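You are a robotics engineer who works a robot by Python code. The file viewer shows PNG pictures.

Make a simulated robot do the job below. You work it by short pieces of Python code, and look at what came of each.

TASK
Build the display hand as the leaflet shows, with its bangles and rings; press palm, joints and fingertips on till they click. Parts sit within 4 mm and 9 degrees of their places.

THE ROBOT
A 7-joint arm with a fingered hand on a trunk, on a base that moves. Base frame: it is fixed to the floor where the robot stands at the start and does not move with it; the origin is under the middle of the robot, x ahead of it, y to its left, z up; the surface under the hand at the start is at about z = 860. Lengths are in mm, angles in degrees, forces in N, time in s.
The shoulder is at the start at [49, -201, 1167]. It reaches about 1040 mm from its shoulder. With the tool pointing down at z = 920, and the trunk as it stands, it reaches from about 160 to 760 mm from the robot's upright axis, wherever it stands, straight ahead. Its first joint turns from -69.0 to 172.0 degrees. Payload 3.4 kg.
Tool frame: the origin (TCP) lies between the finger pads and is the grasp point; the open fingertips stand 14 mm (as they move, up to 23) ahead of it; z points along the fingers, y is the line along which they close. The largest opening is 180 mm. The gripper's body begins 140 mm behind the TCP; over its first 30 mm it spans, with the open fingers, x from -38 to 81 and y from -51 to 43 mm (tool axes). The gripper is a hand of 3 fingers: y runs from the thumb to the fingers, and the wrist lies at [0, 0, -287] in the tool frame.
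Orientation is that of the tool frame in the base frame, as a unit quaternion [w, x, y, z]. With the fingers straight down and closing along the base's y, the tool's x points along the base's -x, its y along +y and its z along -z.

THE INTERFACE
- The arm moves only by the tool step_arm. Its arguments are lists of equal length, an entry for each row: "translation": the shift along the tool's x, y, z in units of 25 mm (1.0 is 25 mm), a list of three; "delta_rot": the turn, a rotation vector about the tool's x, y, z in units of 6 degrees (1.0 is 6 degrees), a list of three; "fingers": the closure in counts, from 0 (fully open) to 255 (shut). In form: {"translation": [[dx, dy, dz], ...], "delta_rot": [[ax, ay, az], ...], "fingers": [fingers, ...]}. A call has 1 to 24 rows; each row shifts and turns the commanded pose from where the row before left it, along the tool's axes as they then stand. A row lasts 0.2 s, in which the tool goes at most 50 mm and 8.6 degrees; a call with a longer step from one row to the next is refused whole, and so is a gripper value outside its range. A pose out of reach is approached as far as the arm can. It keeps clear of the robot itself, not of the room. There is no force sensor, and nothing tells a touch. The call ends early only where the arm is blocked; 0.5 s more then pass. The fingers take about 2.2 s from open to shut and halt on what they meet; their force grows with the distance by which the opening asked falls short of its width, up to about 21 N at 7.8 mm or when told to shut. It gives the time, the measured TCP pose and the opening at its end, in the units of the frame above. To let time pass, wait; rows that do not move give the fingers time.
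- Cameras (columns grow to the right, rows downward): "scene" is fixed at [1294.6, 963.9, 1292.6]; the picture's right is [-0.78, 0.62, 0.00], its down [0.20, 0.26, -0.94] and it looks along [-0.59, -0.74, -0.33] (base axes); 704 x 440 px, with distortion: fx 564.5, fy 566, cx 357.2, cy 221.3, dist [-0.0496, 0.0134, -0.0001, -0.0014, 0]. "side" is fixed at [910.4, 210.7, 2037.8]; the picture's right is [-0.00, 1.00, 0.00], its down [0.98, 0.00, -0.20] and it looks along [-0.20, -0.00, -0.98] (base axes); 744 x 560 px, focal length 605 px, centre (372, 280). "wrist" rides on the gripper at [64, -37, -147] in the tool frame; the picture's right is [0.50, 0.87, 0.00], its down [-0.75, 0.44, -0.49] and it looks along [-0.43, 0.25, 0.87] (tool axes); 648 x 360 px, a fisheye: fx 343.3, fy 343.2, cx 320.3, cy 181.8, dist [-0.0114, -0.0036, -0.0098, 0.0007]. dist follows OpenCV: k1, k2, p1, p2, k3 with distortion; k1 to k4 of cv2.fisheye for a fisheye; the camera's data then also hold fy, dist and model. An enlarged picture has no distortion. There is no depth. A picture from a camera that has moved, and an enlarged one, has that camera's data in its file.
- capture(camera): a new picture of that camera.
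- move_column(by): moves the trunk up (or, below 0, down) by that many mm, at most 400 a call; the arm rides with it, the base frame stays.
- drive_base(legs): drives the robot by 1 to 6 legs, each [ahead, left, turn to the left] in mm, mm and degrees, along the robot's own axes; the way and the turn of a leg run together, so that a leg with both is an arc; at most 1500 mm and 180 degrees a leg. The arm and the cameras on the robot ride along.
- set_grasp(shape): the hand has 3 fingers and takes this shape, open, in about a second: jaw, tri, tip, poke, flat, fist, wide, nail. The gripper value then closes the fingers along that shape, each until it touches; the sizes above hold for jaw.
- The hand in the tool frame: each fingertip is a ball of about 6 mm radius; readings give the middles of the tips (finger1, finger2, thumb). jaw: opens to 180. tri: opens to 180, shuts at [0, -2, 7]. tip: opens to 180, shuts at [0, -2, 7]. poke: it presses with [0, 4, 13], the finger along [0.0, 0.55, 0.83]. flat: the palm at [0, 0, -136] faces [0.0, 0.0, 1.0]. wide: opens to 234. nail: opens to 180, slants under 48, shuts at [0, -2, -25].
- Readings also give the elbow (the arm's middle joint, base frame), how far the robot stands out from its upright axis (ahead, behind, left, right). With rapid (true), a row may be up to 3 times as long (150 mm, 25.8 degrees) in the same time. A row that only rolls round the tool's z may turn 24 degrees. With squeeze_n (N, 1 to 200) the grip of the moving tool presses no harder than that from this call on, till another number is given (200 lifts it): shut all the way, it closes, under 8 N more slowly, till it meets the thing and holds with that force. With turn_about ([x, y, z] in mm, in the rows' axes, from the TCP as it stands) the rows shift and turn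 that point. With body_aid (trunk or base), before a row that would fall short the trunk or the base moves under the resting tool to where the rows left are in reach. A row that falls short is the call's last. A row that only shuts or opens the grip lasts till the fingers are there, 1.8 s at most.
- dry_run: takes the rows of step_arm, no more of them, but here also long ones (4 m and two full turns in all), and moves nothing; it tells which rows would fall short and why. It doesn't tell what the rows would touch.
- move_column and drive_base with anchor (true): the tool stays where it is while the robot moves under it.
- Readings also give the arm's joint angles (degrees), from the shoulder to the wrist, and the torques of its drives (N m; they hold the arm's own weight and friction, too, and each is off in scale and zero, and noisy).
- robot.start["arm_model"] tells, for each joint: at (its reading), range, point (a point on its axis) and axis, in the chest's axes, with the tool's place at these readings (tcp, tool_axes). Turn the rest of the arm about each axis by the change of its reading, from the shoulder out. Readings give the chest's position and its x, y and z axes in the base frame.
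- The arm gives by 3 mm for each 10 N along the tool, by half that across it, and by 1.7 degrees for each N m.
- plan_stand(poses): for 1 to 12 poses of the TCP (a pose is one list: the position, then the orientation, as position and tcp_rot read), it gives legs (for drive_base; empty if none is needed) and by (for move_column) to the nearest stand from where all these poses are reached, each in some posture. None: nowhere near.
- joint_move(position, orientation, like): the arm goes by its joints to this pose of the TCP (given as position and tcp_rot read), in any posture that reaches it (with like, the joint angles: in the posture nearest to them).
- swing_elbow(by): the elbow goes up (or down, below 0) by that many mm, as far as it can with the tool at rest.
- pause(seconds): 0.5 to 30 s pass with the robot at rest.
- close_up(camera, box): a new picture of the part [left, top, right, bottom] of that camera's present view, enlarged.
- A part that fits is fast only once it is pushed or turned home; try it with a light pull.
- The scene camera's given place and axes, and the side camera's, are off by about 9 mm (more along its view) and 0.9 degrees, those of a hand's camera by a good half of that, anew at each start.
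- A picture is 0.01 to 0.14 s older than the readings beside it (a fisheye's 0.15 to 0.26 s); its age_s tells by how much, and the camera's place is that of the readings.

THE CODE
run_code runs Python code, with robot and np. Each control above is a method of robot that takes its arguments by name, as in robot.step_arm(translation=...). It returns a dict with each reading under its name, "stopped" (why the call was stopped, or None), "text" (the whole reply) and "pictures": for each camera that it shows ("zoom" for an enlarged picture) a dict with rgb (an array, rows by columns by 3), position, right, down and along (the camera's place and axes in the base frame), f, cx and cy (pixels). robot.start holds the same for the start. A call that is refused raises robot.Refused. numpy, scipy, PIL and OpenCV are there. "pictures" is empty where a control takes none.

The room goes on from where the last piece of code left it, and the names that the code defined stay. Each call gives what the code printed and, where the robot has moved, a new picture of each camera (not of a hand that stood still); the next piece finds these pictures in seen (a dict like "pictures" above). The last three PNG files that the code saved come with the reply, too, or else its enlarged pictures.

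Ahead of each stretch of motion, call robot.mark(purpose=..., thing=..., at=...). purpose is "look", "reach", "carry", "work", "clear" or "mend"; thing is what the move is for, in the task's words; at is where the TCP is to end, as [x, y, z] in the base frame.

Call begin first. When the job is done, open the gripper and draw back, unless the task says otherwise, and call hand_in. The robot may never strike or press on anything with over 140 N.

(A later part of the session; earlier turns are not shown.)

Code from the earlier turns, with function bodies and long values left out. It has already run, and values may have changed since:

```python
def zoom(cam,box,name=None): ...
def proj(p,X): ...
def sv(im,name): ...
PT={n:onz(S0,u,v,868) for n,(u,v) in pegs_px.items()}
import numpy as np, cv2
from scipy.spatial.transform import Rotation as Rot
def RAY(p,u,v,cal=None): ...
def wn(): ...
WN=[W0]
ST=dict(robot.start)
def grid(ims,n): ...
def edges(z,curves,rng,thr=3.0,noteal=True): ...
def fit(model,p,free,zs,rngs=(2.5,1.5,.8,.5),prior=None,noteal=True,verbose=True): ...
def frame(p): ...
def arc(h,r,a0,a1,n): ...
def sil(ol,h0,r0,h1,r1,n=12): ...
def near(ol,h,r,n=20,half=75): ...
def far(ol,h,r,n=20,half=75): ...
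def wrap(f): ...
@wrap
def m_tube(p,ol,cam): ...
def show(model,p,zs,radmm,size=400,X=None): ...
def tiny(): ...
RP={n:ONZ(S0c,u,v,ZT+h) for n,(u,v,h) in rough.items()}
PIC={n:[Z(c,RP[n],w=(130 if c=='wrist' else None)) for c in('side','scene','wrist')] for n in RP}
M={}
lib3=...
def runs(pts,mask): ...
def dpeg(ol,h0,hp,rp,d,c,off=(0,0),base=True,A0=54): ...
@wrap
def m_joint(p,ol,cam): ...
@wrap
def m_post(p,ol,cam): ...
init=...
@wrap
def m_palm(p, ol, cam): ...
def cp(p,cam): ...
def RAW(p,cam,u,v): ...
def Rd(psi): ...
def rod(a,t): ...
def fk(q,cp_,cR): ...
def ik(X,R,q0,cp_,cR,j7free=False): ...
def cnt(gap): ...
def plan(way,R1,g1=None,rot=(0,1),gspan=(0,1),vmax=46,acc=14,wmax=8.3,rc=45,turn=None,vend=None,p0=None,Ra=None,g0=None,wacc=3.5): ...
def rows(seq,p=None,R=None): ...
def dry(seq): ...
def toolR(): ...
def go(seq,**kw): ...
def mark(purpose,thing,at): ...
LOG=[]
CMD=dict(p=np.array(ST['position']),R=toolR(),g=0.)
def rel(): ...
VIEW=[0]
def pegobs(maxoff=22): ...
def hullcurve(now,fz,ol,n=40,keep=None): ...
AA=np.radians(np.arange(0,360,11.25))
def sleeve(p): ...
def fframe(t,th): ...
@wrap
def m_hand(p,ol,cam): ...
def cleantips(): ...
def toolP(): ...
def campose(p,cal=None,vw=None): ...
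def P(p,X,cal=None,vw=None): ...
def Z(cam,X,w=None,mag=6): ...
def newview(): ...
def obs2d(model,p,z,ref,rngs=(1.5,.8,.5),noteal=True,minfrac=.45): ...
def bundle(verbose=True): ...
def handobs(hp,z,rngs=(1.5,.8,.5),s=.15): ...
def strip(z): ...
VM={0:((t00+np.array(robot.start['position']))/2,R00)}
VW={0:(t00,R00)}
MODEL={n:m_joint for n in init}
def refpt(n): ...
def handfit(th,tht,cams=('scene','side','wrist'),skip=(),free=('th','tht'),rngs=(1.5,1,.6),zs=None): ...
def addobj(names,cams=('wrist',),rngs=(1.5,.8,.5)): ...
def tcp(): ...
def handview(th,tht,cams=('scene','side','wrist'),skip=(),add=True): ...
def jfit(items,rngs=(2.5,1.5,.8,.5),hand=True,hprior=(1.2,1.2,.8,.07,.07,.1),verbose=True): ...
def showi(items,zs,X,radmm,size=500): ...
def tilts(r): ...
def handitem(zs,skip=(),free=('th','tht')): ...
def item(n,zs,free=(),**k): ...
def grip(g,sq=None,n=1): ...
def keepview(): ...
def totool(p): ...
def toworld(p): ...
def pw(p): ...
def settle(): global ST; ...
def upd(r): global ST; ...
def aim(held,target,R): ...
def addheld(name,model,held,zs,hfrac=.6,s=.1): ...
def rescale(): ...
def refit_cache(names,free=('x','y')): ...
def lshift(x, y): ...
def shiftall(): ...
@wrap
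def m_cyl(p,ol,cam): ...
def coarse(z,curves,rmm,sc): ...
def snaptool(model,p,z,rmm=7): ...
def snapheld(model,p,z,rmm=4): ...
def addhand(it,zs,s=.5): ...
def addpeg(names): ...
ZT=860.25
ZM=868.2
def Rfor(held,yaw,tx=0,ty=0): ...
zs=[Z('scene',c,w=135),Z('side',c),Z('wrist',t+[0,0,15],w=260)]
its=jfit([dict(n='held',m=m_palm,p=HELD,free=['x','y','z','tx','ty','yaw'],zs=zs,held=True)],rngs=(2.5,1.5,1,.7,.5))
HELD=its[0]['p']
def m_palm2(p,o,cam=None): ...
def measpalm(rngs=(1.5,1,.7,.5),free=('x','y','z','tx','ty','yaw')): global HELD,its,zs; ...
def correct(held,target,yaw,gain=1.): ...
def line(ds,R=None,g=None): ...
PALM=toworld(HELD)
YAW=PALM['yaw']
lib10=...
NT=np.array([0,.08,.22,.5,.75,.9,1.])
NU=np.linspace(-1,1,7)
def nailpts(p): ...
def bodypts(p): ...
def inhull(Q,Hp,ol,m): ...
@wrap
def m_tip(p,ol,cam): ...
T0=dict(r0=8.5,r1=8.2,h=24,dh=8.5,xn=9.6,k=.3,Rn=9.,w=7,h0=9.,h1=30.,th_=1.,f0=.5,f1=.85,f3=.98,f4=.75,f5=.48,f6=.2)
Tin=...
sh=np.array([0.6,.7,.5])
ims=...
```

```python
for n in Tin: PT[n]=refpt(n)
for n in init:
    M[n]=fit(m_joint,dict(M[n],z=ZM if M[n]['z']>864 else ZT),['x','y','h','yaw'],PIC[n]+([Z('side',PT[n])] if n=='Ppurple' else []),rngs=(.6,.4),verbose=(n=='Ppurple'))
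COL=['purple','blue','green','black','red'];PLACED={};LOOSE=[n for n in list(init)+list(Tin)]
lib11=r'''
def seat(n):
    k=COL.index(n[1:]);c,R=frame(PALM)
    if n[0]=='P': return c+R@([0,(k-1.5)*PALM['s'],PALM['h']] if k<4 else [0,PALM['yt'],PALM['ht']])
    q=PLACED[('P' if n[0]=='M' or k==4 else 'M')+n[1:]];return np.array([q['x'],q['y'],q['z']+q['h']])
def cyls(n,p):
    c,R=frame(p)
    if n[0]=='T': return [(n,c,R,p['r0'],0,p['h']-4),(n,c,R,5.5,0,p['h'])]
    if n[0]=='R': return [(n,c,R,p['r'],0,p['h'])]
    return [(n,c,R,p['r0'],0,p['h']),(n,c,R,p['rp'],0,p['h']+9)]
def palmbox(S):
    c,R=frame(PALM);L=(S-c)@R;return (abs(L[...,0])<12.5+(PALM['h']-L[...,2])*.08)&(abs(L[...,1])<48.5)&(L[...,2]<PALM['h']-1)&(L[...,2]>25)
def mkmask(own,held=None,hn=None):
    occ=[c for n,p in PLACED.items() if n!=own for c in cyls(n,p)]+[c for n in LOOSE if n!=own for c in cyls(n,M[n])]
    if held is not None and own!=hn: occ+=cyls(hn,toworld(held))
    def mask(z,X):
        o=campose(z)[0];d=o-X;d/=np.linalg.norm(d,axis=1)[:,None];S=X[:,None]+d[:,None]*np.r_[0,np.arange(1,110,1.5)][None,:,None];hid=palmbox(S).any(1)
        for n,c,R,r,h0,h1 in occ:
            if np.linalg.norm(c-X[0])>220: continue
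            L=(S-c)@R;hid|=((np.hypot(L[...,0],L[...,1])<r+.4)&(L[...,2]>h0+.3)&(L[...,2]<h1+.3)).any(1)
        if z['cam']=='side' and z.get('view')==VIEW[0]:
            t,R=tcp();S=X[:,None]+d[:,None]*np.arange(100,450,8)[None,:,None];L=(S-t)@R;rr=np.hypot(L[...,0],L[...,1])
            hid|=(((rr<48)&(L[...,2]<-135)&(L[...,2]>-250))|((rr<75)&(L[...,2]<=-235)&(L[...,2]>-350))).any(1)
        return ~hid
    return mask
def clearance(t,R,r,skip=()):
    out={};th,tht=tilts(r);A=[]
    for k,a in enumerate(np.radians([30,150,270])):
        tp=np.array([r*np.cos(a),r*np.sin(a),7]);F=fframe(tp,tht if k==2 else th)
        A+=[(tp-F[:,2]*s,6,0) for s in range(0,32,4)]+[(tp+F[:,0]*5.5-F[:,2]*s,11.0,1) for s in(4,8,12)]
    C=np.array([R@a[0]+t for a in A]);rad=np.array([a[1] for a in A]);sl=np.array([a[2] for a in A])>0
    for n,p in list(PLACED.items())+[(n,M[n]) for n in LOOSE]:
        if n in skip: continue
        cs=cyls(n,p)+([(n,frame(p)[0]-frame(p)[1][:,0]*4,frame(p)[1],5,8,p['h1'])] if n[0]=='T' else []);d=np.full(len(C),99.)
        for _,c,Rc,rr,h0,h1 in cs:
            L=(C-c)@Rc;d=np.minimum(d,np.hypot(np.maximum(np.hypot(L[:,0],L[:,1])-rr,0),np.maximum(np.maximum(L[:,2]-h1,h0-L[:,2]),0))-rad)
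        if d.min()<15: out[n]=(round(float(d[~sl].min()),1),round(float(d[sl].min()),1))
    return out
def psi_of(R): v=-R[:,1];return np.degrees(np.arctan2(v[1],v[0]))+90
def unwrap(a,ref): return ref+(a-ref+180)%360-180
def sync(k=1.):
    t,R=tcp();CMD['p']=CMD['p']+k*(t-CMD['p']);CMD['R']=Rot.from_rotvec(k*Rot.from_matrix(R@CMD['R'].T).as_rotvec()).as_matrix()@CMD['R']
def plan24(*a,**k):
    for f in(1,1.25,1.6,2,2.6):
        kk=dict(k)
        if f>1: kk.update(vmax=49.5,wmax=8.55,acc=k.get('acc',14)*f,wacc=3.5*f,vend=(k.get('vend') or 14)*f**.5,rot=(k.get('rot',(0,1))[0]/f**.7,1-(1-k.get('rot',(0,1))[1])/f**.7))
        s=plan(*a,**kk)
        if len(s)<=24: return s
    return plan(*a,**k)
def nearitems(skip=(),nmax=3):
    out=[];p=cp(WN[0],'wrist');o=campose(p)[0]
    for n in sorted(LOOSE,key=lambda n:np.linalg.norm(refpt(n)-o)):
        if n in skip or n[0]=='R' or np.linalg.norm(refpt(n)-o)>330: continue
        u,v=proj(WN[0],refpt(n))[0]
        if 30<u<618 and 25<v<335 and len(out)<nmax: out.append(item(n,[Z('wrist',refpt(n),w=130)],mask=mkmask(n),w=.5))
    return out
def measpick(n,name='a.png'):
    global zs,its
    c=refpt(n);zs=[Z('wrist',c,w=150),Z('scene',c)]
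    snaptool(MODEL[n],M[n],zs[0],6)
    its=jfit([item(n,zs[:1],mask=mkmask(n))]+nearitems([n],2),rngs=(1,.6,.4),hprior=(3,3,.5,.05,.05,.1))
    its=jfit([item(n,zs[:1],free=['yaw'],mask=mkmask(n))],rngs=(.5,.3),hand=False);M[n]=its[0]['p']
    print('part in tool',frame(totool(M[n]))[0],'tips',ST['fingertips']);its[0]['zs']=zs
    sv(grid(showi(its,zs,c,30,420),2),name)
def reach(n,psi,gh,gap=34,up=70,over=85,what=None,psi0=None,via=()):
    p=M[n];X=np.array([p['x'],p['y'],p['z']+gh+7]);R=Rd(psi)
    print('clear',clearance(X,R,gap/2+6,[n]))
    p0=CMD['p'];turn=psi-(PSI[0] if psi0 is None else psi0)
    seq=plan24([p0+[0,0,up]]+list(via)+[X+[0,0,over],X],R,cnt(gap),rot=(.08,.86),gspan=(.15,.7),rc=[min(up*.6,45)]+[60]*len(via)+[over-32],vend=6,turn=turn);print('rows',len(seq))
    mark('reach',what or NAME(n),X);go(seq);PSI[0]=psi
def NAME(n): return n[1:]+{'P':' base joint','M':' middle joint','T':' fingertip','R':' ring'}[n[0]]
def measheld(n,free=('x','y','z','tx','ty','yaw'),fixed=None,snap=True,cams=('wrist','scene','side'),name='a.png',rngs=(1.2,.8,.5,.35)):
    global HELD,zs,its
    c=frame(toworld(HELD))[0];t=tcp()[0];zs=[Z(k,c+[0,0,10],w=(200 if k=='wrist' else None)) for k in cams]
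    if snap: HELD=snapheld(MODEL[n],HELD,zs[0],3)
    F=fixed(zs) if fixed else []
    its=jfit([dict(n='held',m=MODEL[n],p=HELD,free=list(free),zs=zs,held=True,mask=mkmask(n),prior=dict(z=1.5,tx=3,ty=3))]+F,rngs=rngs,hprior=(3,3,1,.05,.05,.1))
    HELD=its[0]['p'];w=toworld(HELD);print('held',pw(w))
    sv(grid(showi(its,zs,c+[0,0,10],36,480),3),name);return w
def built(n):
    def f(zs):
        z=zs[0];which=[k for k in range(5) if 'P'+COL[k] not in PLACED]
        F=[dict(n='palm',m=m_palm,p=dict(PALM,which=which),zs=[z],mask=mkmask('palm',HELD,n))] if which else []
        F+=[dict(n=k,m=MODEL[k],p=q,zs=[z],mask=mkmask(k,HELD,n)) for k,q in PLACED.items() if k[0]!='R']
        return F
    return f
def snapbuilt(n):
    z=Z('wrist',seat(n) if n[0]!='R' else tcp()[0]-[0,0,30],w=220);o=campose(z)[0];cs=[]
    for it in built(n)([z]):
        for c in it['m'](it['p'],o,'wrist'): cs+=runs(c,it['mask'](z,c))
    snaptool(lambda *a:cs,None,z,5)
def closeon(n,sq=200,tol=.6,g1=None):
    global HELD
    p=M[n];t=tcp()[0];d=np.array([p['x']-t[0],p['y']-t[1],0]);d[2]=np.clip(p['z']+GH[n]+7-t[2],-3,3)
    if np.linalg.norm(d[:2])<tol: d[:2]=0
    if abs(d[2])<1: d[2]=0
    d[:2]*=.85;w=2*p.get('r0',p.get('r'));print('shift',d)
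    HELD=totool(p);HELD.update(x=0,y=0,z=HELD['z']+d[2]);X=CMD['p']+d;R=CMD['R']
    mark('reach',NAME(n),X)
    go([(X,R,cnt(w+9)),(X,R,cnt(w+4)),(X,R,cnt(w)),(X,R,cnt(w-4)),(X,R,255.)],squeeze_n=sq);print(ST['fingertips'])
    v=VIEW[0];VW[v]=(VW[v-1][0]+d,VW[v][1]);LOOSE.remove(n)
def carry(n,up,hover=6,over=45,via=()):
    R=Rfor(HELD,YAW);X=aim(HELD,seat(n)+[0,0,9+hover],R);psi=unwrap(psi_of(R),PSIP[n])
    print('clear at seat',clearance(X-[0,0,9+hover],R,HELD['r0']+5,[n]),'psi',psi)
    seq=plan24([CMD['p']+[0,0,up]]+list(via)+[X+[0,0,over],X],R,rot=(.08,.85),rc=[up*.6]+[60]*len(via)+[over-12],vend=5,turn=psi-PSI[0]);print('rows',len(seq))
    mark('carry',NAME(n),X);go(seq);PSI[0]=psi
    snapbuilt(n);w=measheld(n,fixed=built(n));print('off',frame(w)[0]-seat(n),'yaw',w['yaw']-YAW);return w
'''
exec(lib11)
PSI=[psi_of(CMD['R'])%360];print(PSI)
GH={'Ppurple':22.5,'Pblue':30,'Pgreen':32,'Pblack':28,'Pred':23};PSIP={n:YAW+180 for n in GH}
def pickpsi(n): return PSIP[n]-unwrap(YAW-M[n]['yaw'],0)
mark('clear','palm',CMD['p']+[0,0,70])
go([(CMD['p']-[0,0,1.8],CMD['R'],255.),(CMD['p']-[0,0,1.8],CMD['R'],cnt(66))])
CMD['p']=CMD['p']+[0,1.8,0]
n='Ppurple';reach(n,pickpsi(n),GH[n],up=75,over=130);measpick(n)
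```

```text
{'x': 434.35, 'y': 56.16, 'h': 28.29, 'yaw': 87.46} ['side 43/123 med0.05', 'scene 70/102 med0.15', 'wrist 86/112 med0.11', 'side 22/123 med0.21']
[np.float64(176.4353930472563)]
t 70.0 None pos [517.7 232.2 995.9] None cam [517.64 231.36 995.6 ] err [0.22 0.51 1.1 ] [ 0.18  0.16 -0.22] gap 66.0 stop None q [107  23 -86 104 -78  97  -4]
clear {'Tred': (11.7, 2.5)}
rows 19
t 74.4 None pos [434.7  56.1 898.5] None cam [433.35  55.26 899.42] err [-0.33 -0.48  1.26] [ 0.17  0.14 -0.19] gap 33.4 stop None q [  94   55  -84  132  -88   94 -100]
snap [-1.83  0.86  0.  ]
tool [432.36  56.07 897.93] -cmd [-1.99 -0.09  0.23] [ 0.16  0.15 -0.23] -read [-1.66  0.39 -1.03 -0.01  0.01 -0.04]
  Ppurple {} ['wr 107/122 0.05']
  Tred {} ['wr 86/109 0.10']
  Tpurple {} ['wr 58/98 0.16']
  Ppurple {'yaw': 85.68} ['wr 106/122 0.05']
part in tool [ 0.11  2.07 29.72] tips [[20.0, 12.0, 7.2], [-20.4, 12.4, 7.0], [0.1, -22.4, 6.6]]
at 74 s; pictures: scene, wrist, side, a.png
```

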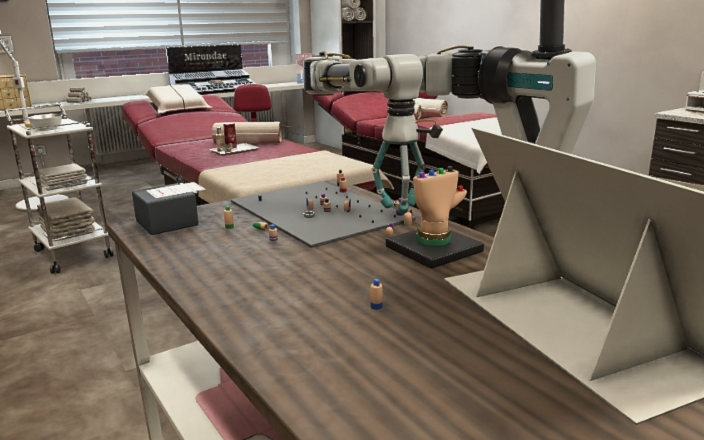

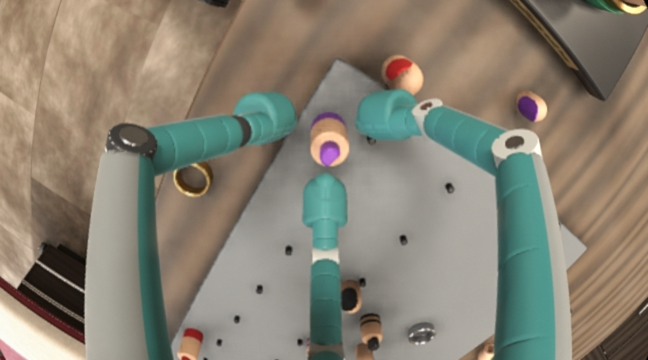

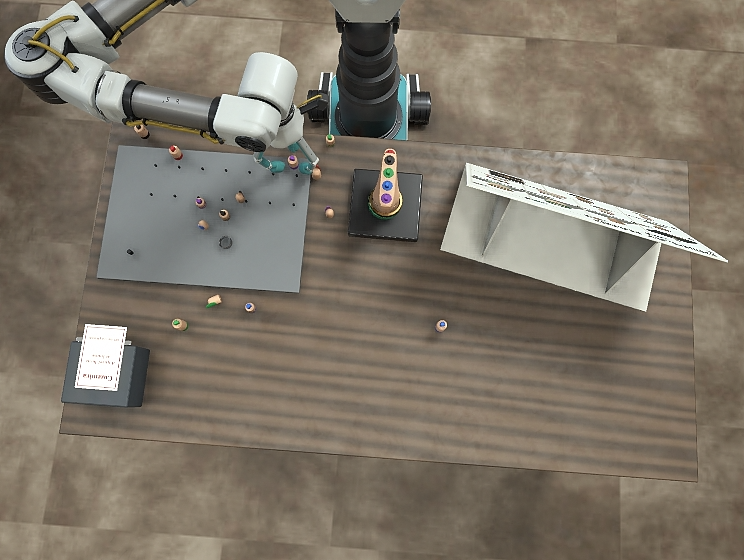

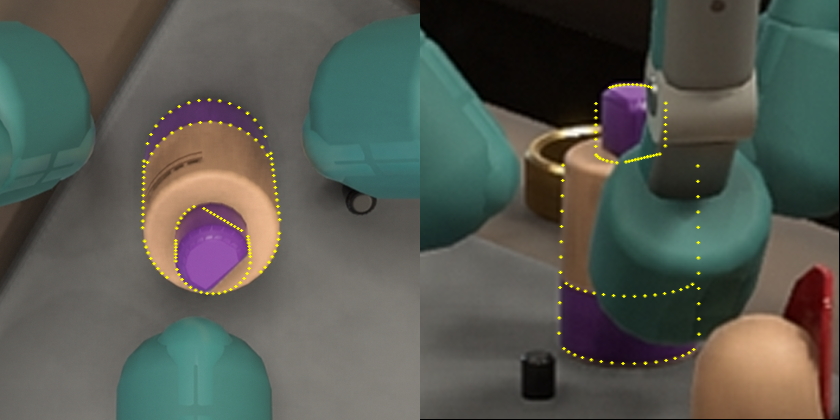

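```python
n='Ppurple';M[n]['yaw']=-20
M[n]=fit(m_joint,M[n],['x','y','yaw','h'],PIC[n][1:]+[Z('side',refpt(n))],rngs=(1,.6,.4));PT[n]=refpt(n)
measpick(n)
ims=[]
for k in('Pblack','Pred','Pgreen','Pblue','Mpurple','Mblack','Mblue','Mgreen'):
    ims+=show(m_joint,M[k],PIC[k][:1],11,220,X=frame(M[k])[0]+[0,0,M[k]['h']+4])
sv(grid(ims,8),'b.png')
```

```text
{'x': 434.33, 'y': 56.19, 'yaw': -15.7, 'h': 28.3} ['scene 96/104 med0.11', 'wrist 108/113 med0.07', 'side 117/122 med0.05']
snap [0. 0. 0.]
tool [432.36  56.09 897.94] -cmd [-2.   -0.07  0.24] [ 0.16  0.15 -0.25] -read [-1.67  0.41 -1.02 -0.01  0.01 -0.06]
  Ppurple {} ['wr 119/122 0.04']
  Tred {} ['wr 86/109 0.09']
  Tpurple {} ['wr 57/98 0.17']
  Ppurple {'yaw': -14.84} ['wr 119/122 0.04']
part in tool [ 0.12  2.05 29.73] tips [[20.0, 12.0, 7.2], [-20.4, 12.4, 7.0], [0.1, -22.4, 6.6]]
at 74 s; pictures: a.png, b.png
```

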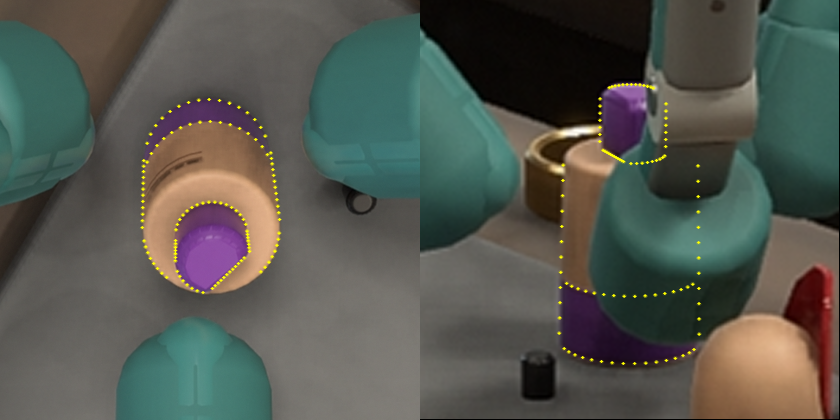

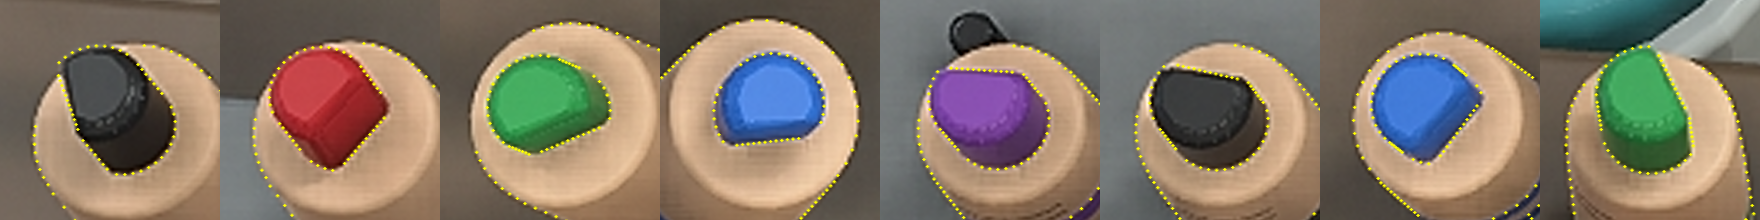

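```python
PSIP['Ppurple']=YAW+240
def closeon(n,sq=200,tol=.6,psi=None):
    global HELD
    p=M[n];t,Rn=tcp();d=np.array([p['x']-t[0],p['y']-t[1],0]);d[2]=np.clip(p['z']+GH[n]+7-t[2],-3,3)
    if np.linalg.norm(d[:2])<tol: d[:2]=0
    if abs(d[2])<1: d[2]=0
    d[:2]*=.85;w=2*p.get('r0',p.get('r'));print('shift',d)
    X=CMD['p']+d;R=CMD['R'];pre=[];Rz=np.eye(3)
    if psi is not None:
        a=psi-PSI[0];k=int(np.ceil(abs(a)/15));Rz=Rot.from_euler('z',a,degrees=True).as_matrix()
        pre=[(CMD['p'],Rot.from_euler('z',a*(i+1)/k,degrees=True).as_matrix()@R,CMD['g']) for i in range(k)];R=Rz@R;PSI[0]=psi
    mark('reach',NAME(n),X)
    go(pre+[(X,R,cnt(w+9)),(X,R,cnt(w+4)),(X,R,cnt(w)),(X,R,cnt(w-4)),(X,R,255.)],squeeze_n=sq);print(ST['fingertips'])
    v=VIEW[0];VW[v]=(VW[v-1][0]+d,VW[v][1]);LOOSE.remove(n);HELD=totool(p);HELD.update(x=0,y=0)
closeon(n,psi=pickpsi(n))
w=measheld(n,fixed=lambda zs:nearitems([n],2))
```

```text
shift [1.68 0.09 0.  ]
t 76.8 None pos [436.8  57.1 898.1] None cam [436.82  55.23 897.48] err [ 0.78 -0.08  0.09] [ 0.04 -0.22 -0.04] gap 23.8 stop None q [ 95  55 -85 132 -88  94 -58]
[[9.4, 6.3, 4.9], [-10.4, 8.5, 4.7], [0.4, -12.8, 5.1]]
snapheld [-2.   -0.21 -0.01]
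tool [435.76  55.58 896.84] -cmd [-0.27 -0.67 -0.86] [ 0.03 -0.22 -0.04] -read [-1.05 -0.59 -0.96 -0.01 -0.   -0.  ]
  held {'x': -0.96, 'y': -0.94, 'z': 27.43, 'tx': 0.1, 'ty': 0.49, 'yaw': 0.54} ['wr 53/103 0.06', 'sc 73/104 0.05', 'si 15/121 0.27']
  Tred {} ['wr 75/76 0.09']
  Mgreen {} ['wr 134/138 0.05']
held [434.52  55.57 869.4    0.21   0.44 -14.3 ]
at 77 s; pictures: scene, wrist, side, a.png
```

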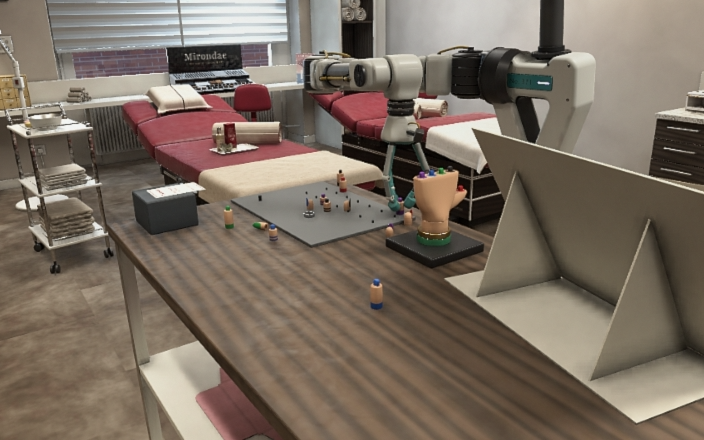

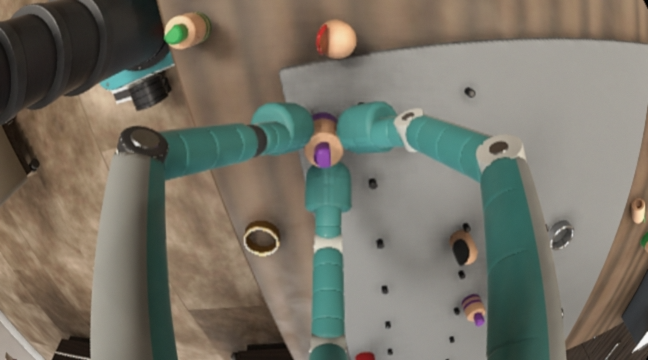

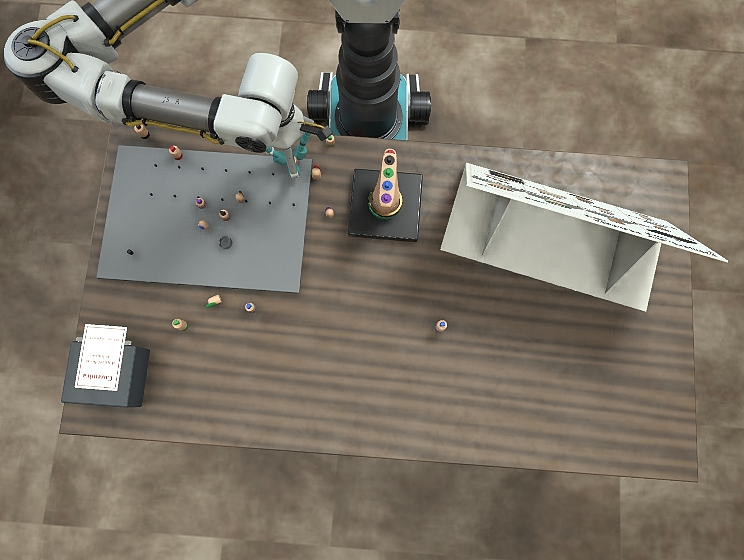

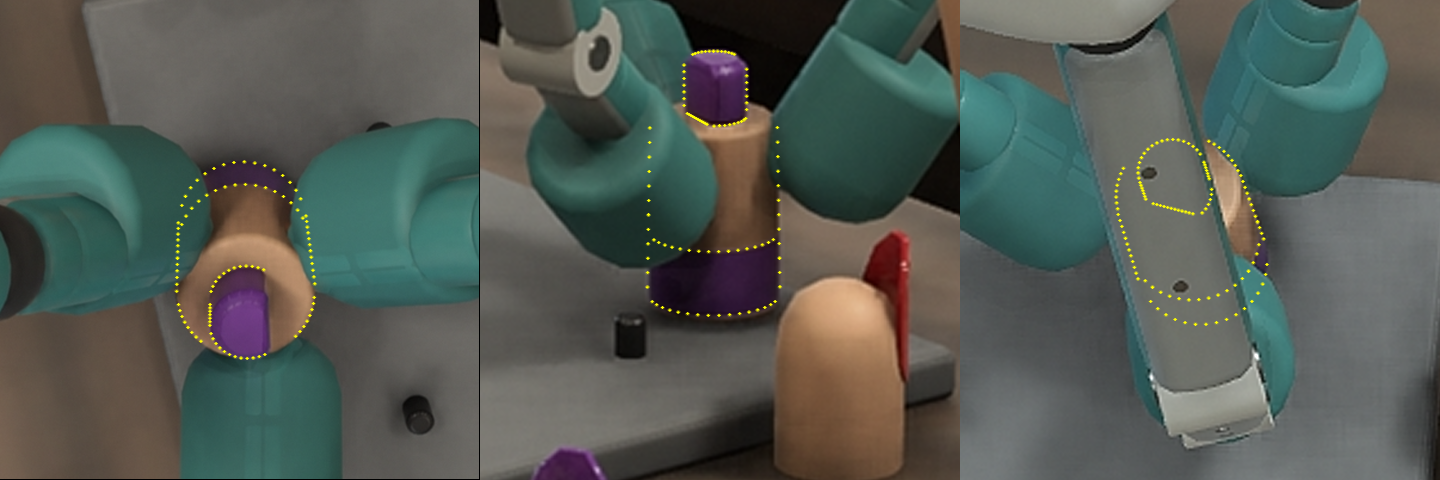

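```python
lib3=lib3.replace("if ff<-0.15: out.append(flat(ht,k))","if ff<0.0: out.append(flat(ht,k))").replace("if ff>0.15: out.append(flat(h0,0))","if ff>=0.0: out.append(flat(h0,0))")
exec(lib3)
for k in init: MODEL[k]=m_joint
lib11=lib11.replace("cams=('wrist','scene','side')","cams=('wrist','scene')").replace("36,480),3),name)","36,520),2),name)")
exec(lib11[lib11.index('def measheld'):lib11.index('def built')])
w=carry(n,up=190,over=35)
```

```text
clear at seat {} psi 325.2541766298395
rows 21
t 81.4 None pos [ 554.9  242.  1058. ] None cam [ 556.47  241.6  1058.38] err [ 1.83 -0.97  1.59] [ 0.18 -0.13 -0.27] gap 23.6 stop None q [ 110   21  -82   94  -75  102 -160]
snap [-0.81  1.17  0.  ]
snapheld [-1.78 -2.43 -0.05]
tool [ 554.5   242.91 1058.41] -cmd [0.65 0.13 1.81] [ 0.18 -0.14 -0.24] -read [-1.18  1.11  0.22 -0.   -0.    0.03]
  held {'x': -2.29, 'y': -2.23, 'z': 28.31, 'tx': 0.69, 'ty': -1.55, 'yaw': 2.45} ['wr 65/116 0.04', 'sc 54/102 0.03']
  palm {} ['wr 122/316 0.07']
held [ 555.2   240.19 1030.06    2.25    0.27   87.52]
off [ 1.06 -1.6  15.9 ] yaw 1.6823339347680388
at 81 s; pictures: scene, wrist, side, a.png
```

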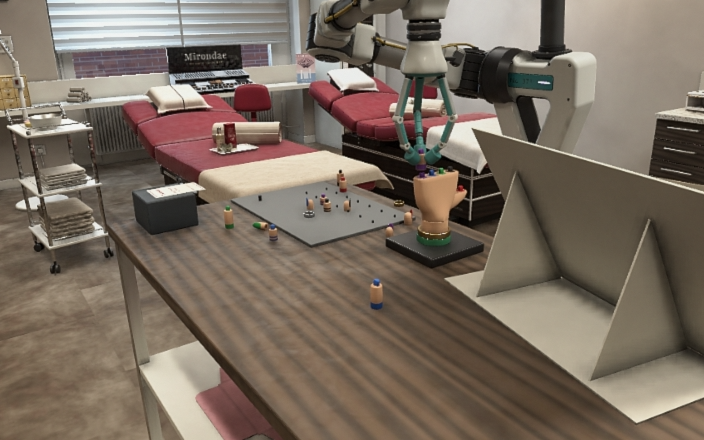

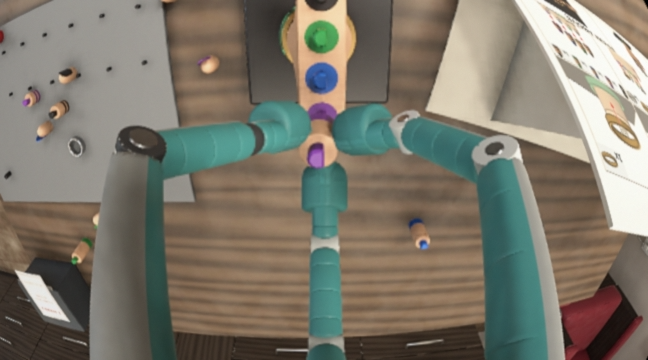

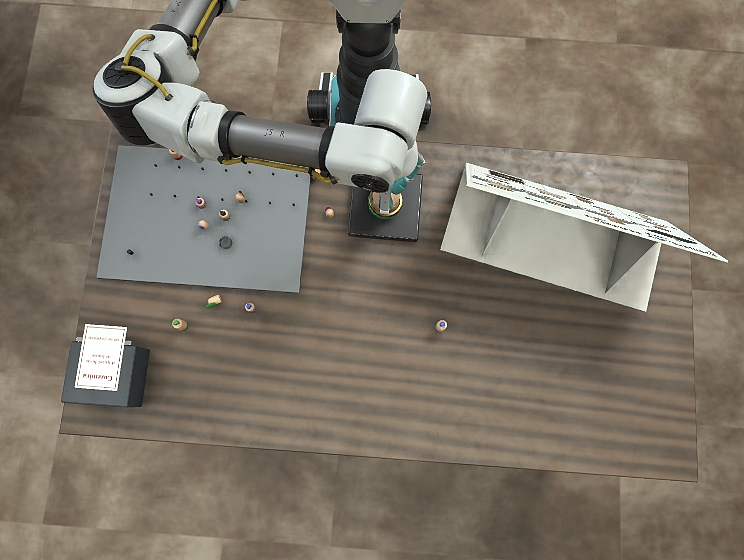

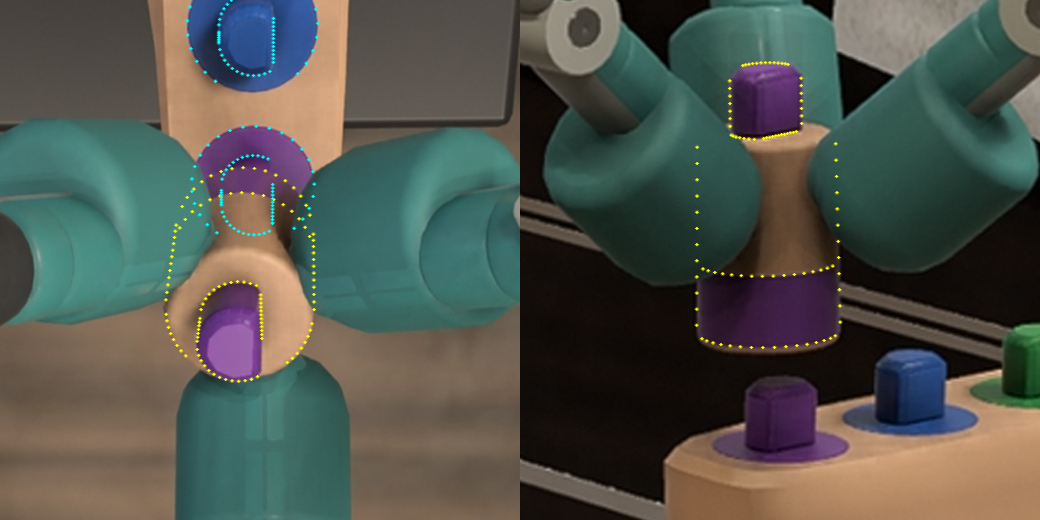

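```python
def approach(n,h=1.3,gain=.85):
    X,R=correct(HELD,seat(n)+[0,0,9+h],YAW,1.)
    w=toworld(HELD);e=seat(n)-frame(w)[0];X=X-(1-gain)*np.array([e[0],e[1],0])
    mark('carry',NAME(n),X);go(plan([X],R,acc=4));v=VIEW[0];VW[v]=(VW[v-1][0]+LOG[-1][1]-LOG[-2][1],VW[v][1])
    snapbuilt(n);w=measheld(n,fixed=built(n));print('off',frame(w)[0]-seat(n),'yaw',w['yaw']-YAW,ST['fingertips']);return w
z=zoom('wrist',[500,0,648,148]);z2=zoom('wrist',[520,90,648,218])
sv(np.hstack([z['rgb'],z2['rgb']]),'b.png')
w=approach(n)
```

```text
t 82.4 None pos [ 554.2  245.3 1051.6] None cam [ 554.44  244.7  1051.75] err [ 1.39 -0.26  0.8 ] [ 0.19 -0.02 -0.17] gap 23.6 stop None q [ 111   19  -83   93  -76  102 -158]
snap [-0.43 -0.66  0.  ]
snapheld [ 0.28 -0.16 -0.  ]
tool [ 553.39  244.66 1051.43] -cmd [ 0.45 -0.6   0.56] [ 0.18 -0.02 -0.08] -read [-0.93 -0.34 -0.25 -0.   -0.    0.09]
  held {'x': -1.95, 'y': -1.82, 'z': 28.3, 'tx': 0.23, 'ty': -2.61, 'yaw': 3.13} ['wr 71/122 0.04', 'sc 37/102 0.17']
  palm {} ['wr 118/314 0.07']
held [ 554.03  241.36 1023.2     1.01   -0.45   86.67]
off [-0.12 -0.43  9.04] yaw 0.8318164477370686 [[7.8, 4.1, 5.4], [-11.0, 6.3, 5.4], [-0.6, -15.1, 4.7]]
at 82 s; pictures: scene, wrist, side, b.png, a.png
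```

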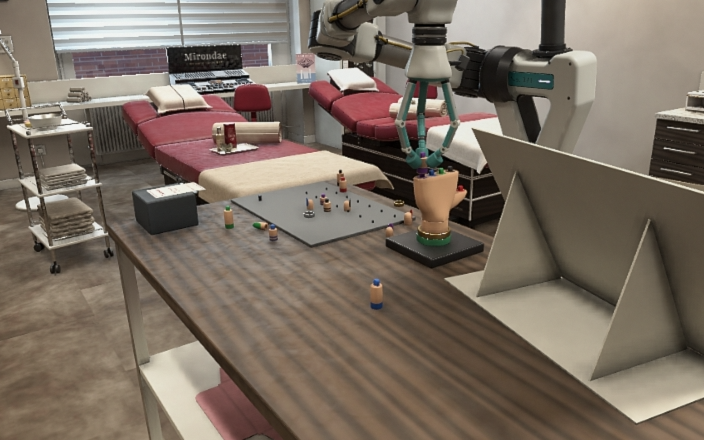

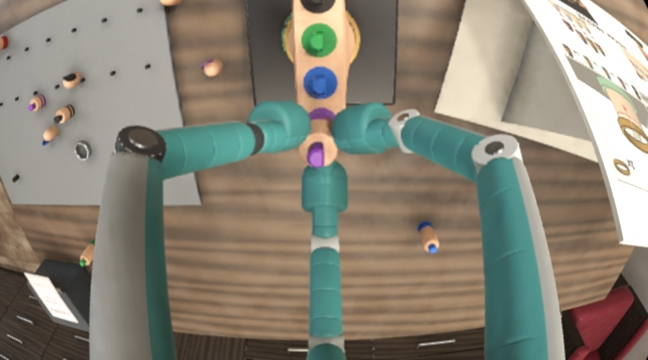

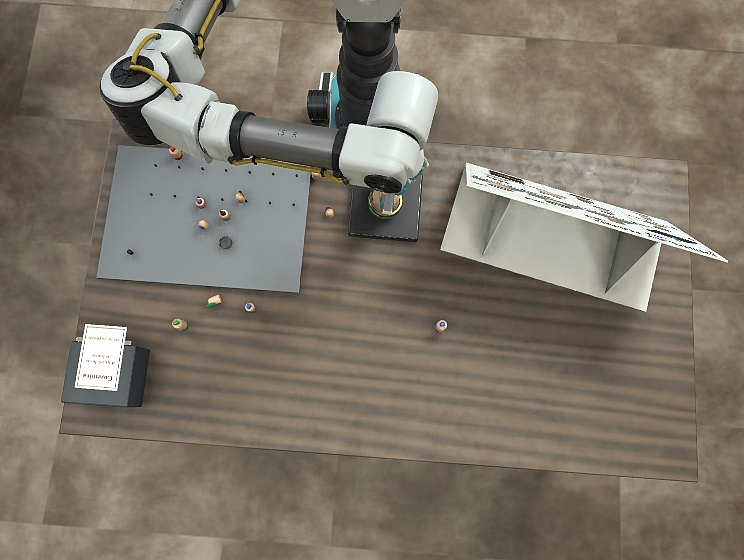

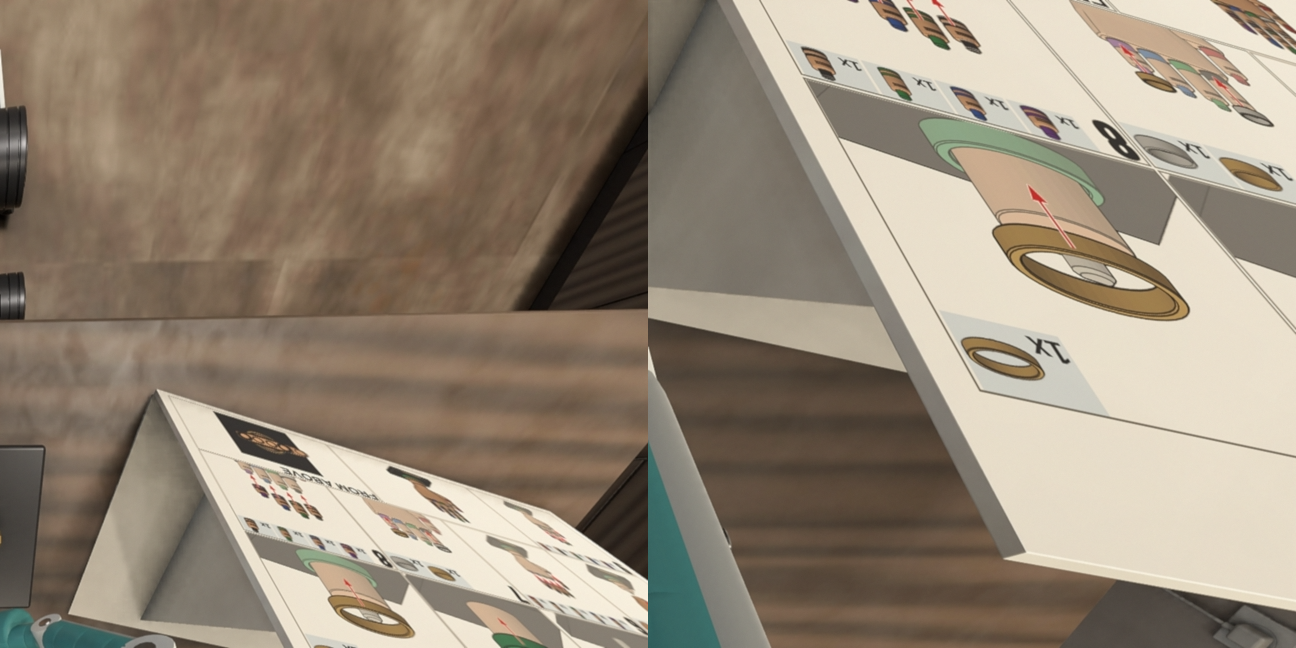

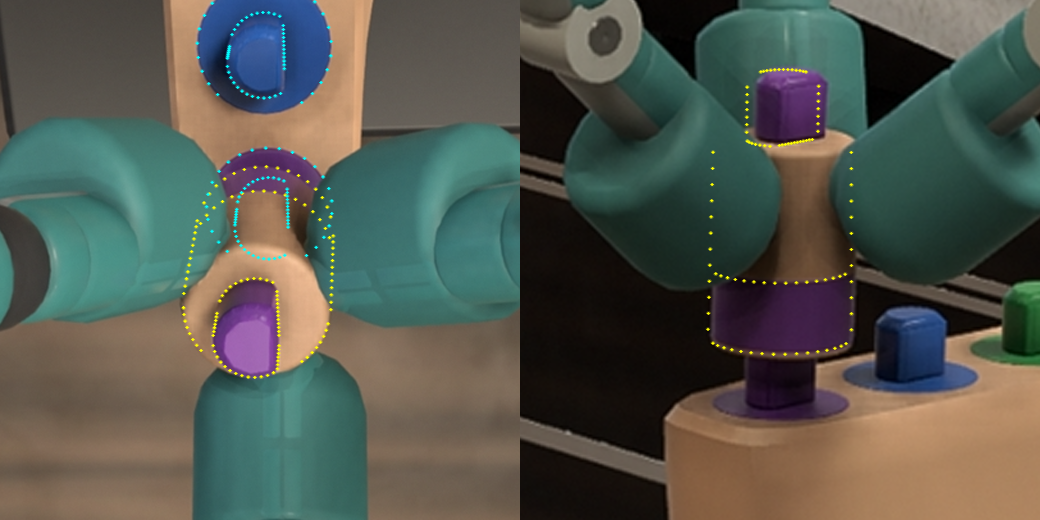

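```python
old=zs
r=robot.pause(seconds=0.5);upd(r);keepview()
snapbuilt(n);w=measheld(n,fixed=built(n),rngs=(2,1.2,.8,.5,.35));print('off',frame(w)[0]-seat(n),'yaw',w['yaw']-YAW,ST['fingertips'])
print([(z['age_s'],z['cx'],z['cy']) for z in old+zs])
```

```text
t 82.9 None pos [ 554.4  245.1 1051.4] None cam [ 554.7   244.61 1051.54] err [ 1.62 -0.41  0.59] [ 0.18 -0.01 -0.22] gap 24.1 stop None q [ 111   19  -83   93  -76  102 -157]
snap [-0.01  0.8   0.  ]
snapheld [-0.15 -0.26  0.01]
tool [ 553.34  245.42 1050.97] -cmd [0.41 0.15 0.09] [ 0.17 -0.01 -0.21] -read [-1.21  0.56 -0.5  -0.   -0.    0.01]
  held {'x': -2.18, 'y': -1.96, 'z': 27.86, 'tx': -0.66, 'ty': -2.39, 'yaw': 2.65} ['wr 75/122 0.03', 'sc 55/102 0.04']
  palm {} ['wr 125/322 0.04']
held [ 554.07  241.86 1023.19    0.69   -1.3    86.07]
off [-0.07  0.07  9.03] yaw 0.2329315311208262 [[7.8, 4.1, 5.4], [-11.0, 6.3, 5.4], [-0.6, -15.1, 4.7]]
[(0.246, 325.0, 474.2), (0.04, -35.1, 549.3), (0.223, 321.3, 474.2), (0.05, -41.1, 543.3)]
at 83 s; pictures: scene, wrist, side, a.png
```

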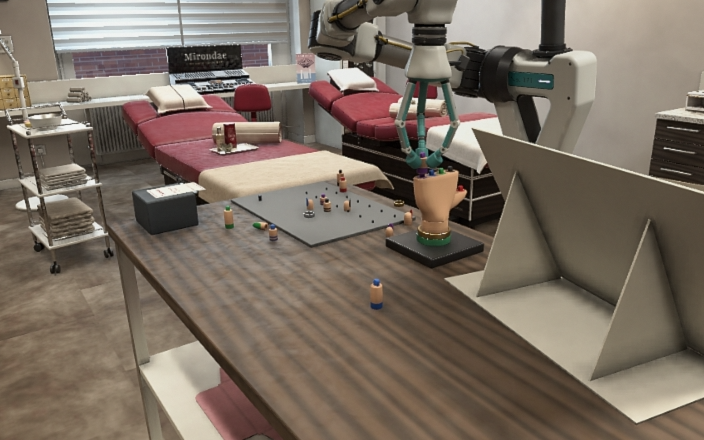

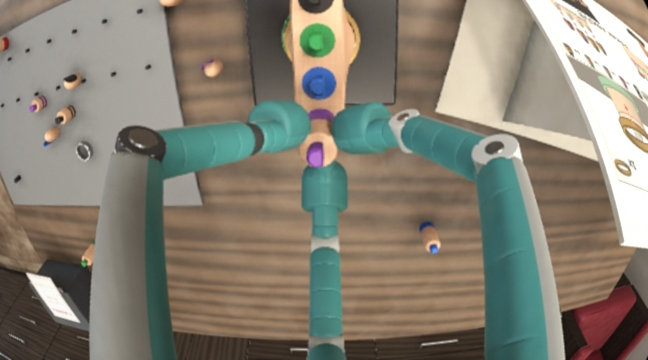

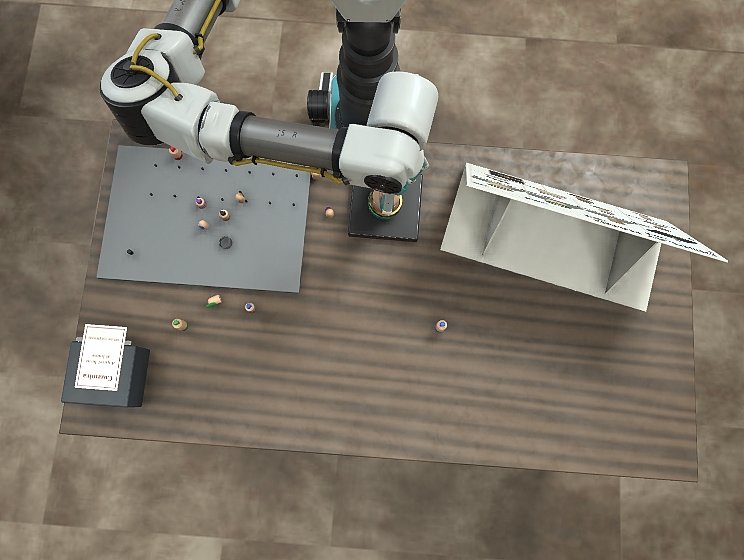

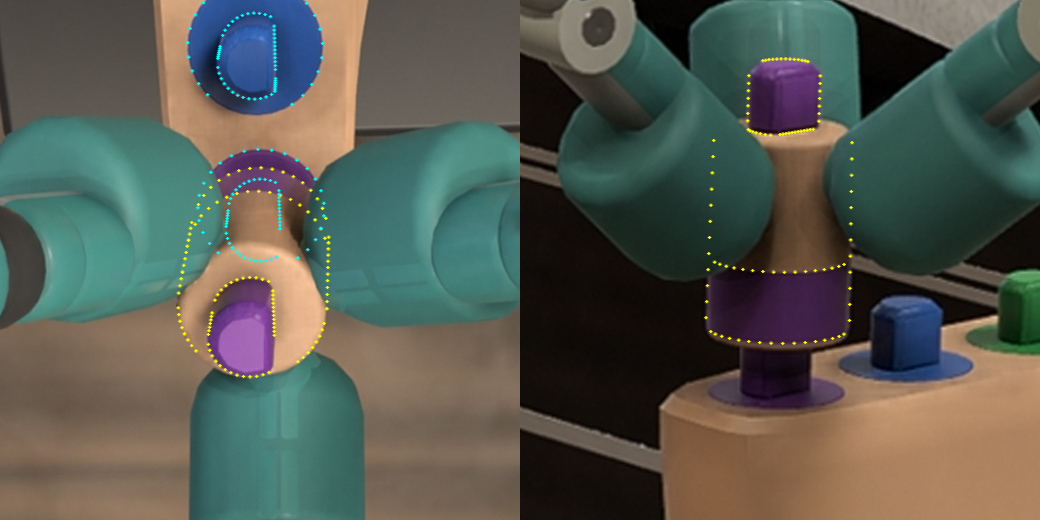

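```python
_go=go
def go(seq,wait=True,**kw):
    k=int(np.ceil(len(seq)/24));m=int(np.ceil(len(seq)/k));prev=(tcp()[0].copy(),CMD['p'].copy())
    for i in range(0,len(seq),m):
        s=seq[i:i+m];r=robot.step_arm(**rows(s),**kw);CMD.update(p=s[-1][0].copy(),R=s[-1][1].copy(),g=s[-1][2])
        if r['stopped'] or 'short' in r['text']: print(r['text']);upd(r);raise RuntimeError('stopped')
    if wait: r=robot.pause(seconds=0.5)
    upd(r);return r
def settle():
    r=robot.capture(camera='wrist');WN[0]=r['pictures']['wrist'];return r
def upd(r):
    global ST
    ST=r;settle();newview();e=VM[VIEW[0]][0]-CMD['p'];er=np.degrees(Rot.from_matrix(toolR()@CMD['R'].T).as_rotvec())
    LOG.append((ST['t'],CMD['p'].copy(),CMD['R'].copy(),VM[VIEW[0]][0],toolR(),ST['joint angles'],ST['joint torques']))
    print('t',r['t'],'pos',VM[VIEW[0]][0],'err',e,er,'gap',ST['finger_gap'],'q',np.round(ST['joint angles']).astype(int),'tq',ST['joint torques'][:3])
def report(n,rngs=(2,1.2,.8,.5,.35)):
    snapbuilt(n);w=measheld(n,fixed=built(n),rngs=rngs);print('off',frame(w)[0]-seat(n),'yaw',round(w['yaw']-YAW,2),ST['fingertips']);return w
def press(n,over=4.5):
    w=toworld(HELD);e=seat(n)-frame(w)[0];xy=e[:2]*.8 if np.linalg.norm(e[:2])>.3 else np.zeros(2);D=-e[2]+over
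    zs_=[1.2,3.2]+list(np.linspace(3.2,D,int(np.ceil((D-3.2)/2.6))+1)[1:])
    mark('work',NAME(n),CMD['p']+[xy[0],xy[1],-D]);go(line([[xy[0],xy[1],-z] for z in zs_]));return report(n)
def pull(n,over=1.8):
    global FREE
    D=(tcp()[0][2]-CMD['p'][2])-FREE+over
    mark('work',NAME(n),CMD['p']+[0,0,D]);go(line([[0,0,D*.4],[0,0,D*.8],[0,0,D]]));return report(n)
FREE=tcp()[0][2]-CMD['p'][2]
w=press(n)
```

```text
t 84.9 pos [ 553.77  245.18 1042.86] err [ 0.84 -0.09  5.51] [ 0.15  0.01 -0.22] gap 23.9 q [ 110   19  -84   94  -76  101 -157] tq [18.4, -2.15, 4.4]
snap [-0.86  0.3   0.  ]
snapheld [-0.31 -0.51  0.01]
tool [ 552.96  245.53 1042.34] -cmd [0.02 0.27 5.  ] [ 0.15  0.   -0.22] -read [-0.82  0.35 -0.51 -0.   -0.   -0.  ]
  held {'x': -2.63, 'y': -1.86, 'z': 26.87, 'tx': -3.02, 'ty': -2.93, 'yaw': 2.99} ['wr 79/122 0.05', 'sc 56/102 0.05']
  palm {} ['wr 118/322 0.07']
held [ 554.1   241.8  1015.56    0.93   -3.69   86.45]
off [-0.04  0.01  1.4 ] yaw 0.61 [[8.2, 4.1, 4.9], [-11.2, 6.3, 4.2], [0.4, -16.2, 6.3]]
at 85 s; pictures: scene, wrist, side, a.png
```

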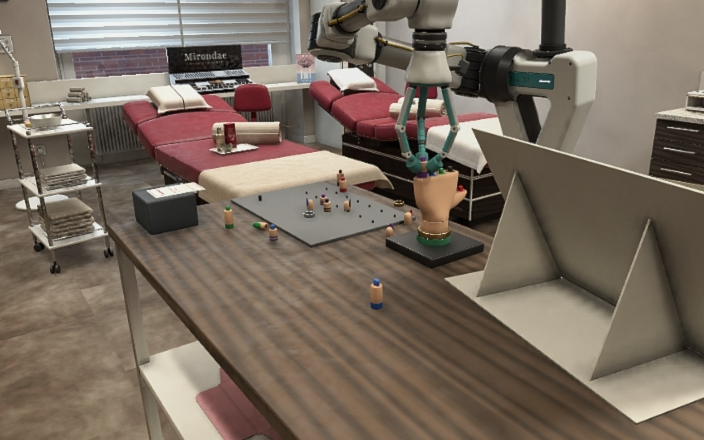

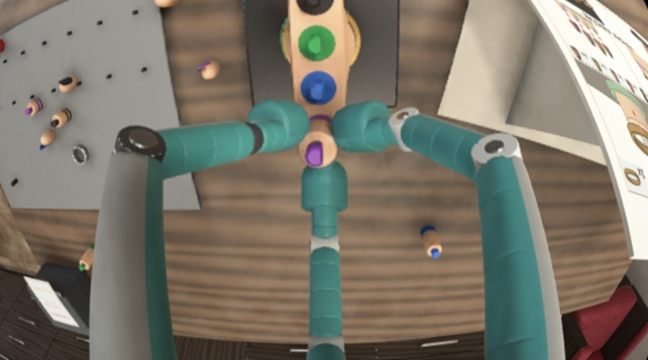

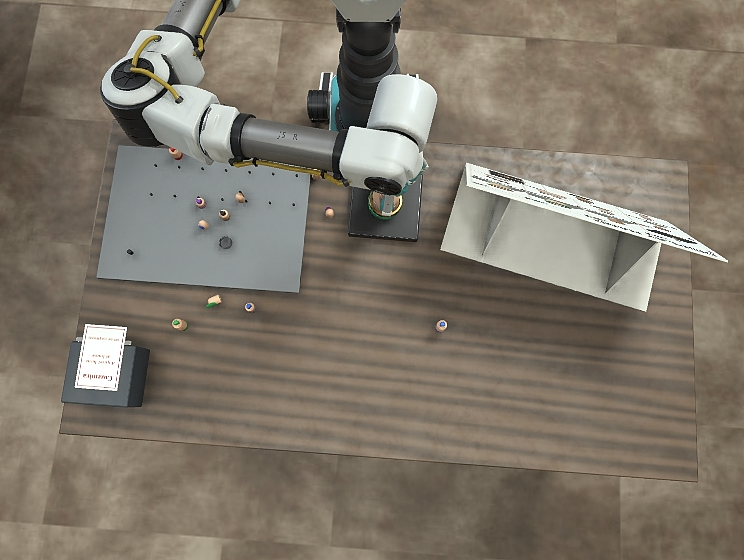

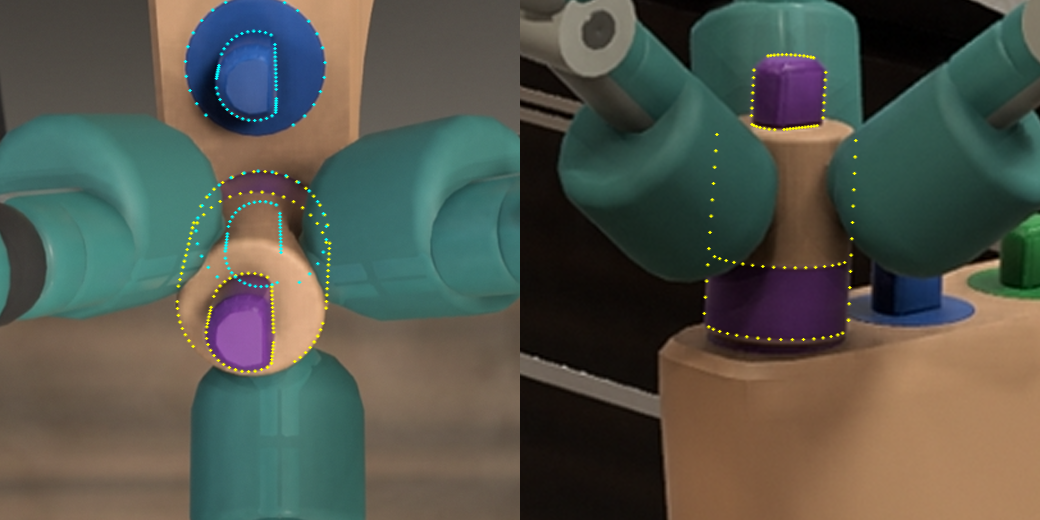

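```python
mark('work',NAME(n),CMD['p']+[1.4,.3,-1.5]);go(line([[1,.2,0],[1.4,.3,-.7],[1.4,.3,-1.5]]));w=report(n)
```

```text
t 86.5 pos [ 554.48  244.64 1042.99] err [ 0.15 -0.92  7.14] [ 0.16 -0.04 -0.22] gap 24.0 q [ 110   19  -84   94  -76  101 -157] tq [16.63, -1.73, 3.22]
snap [-1.07  0.93  0.  ]
snapheld [-0. -0.  0.]
tool [ 553.39  245.74 1042.13] -cmd [-0.94  0.17  6.28] [ 0.16 -0.04 -0.22] -read [-1.09  1.09 -0.86 -0.   -0.   -0.01]
  held {'x': -2.46, 'y': -2.2, 'z': 26.96, 'tx': -2.09, 'ty': -2.63, 'yaw': 3.11} ['wr 80/122 0.05', 'sc 57/102 0.05']
  palm {} ['wr 122/321 0.05']
held [ 554.21  241.84 1015.26    0.75   -2.77   86.54]
off [0.07 0.06 1.09] yaw 0.71 [[8.2, 4.1, 4.9], [-10.6, 4.9, 4.2], [0.4, -16.2, 6.3]]
at 87 s; pictures: scene, wrist, side, a.png
```

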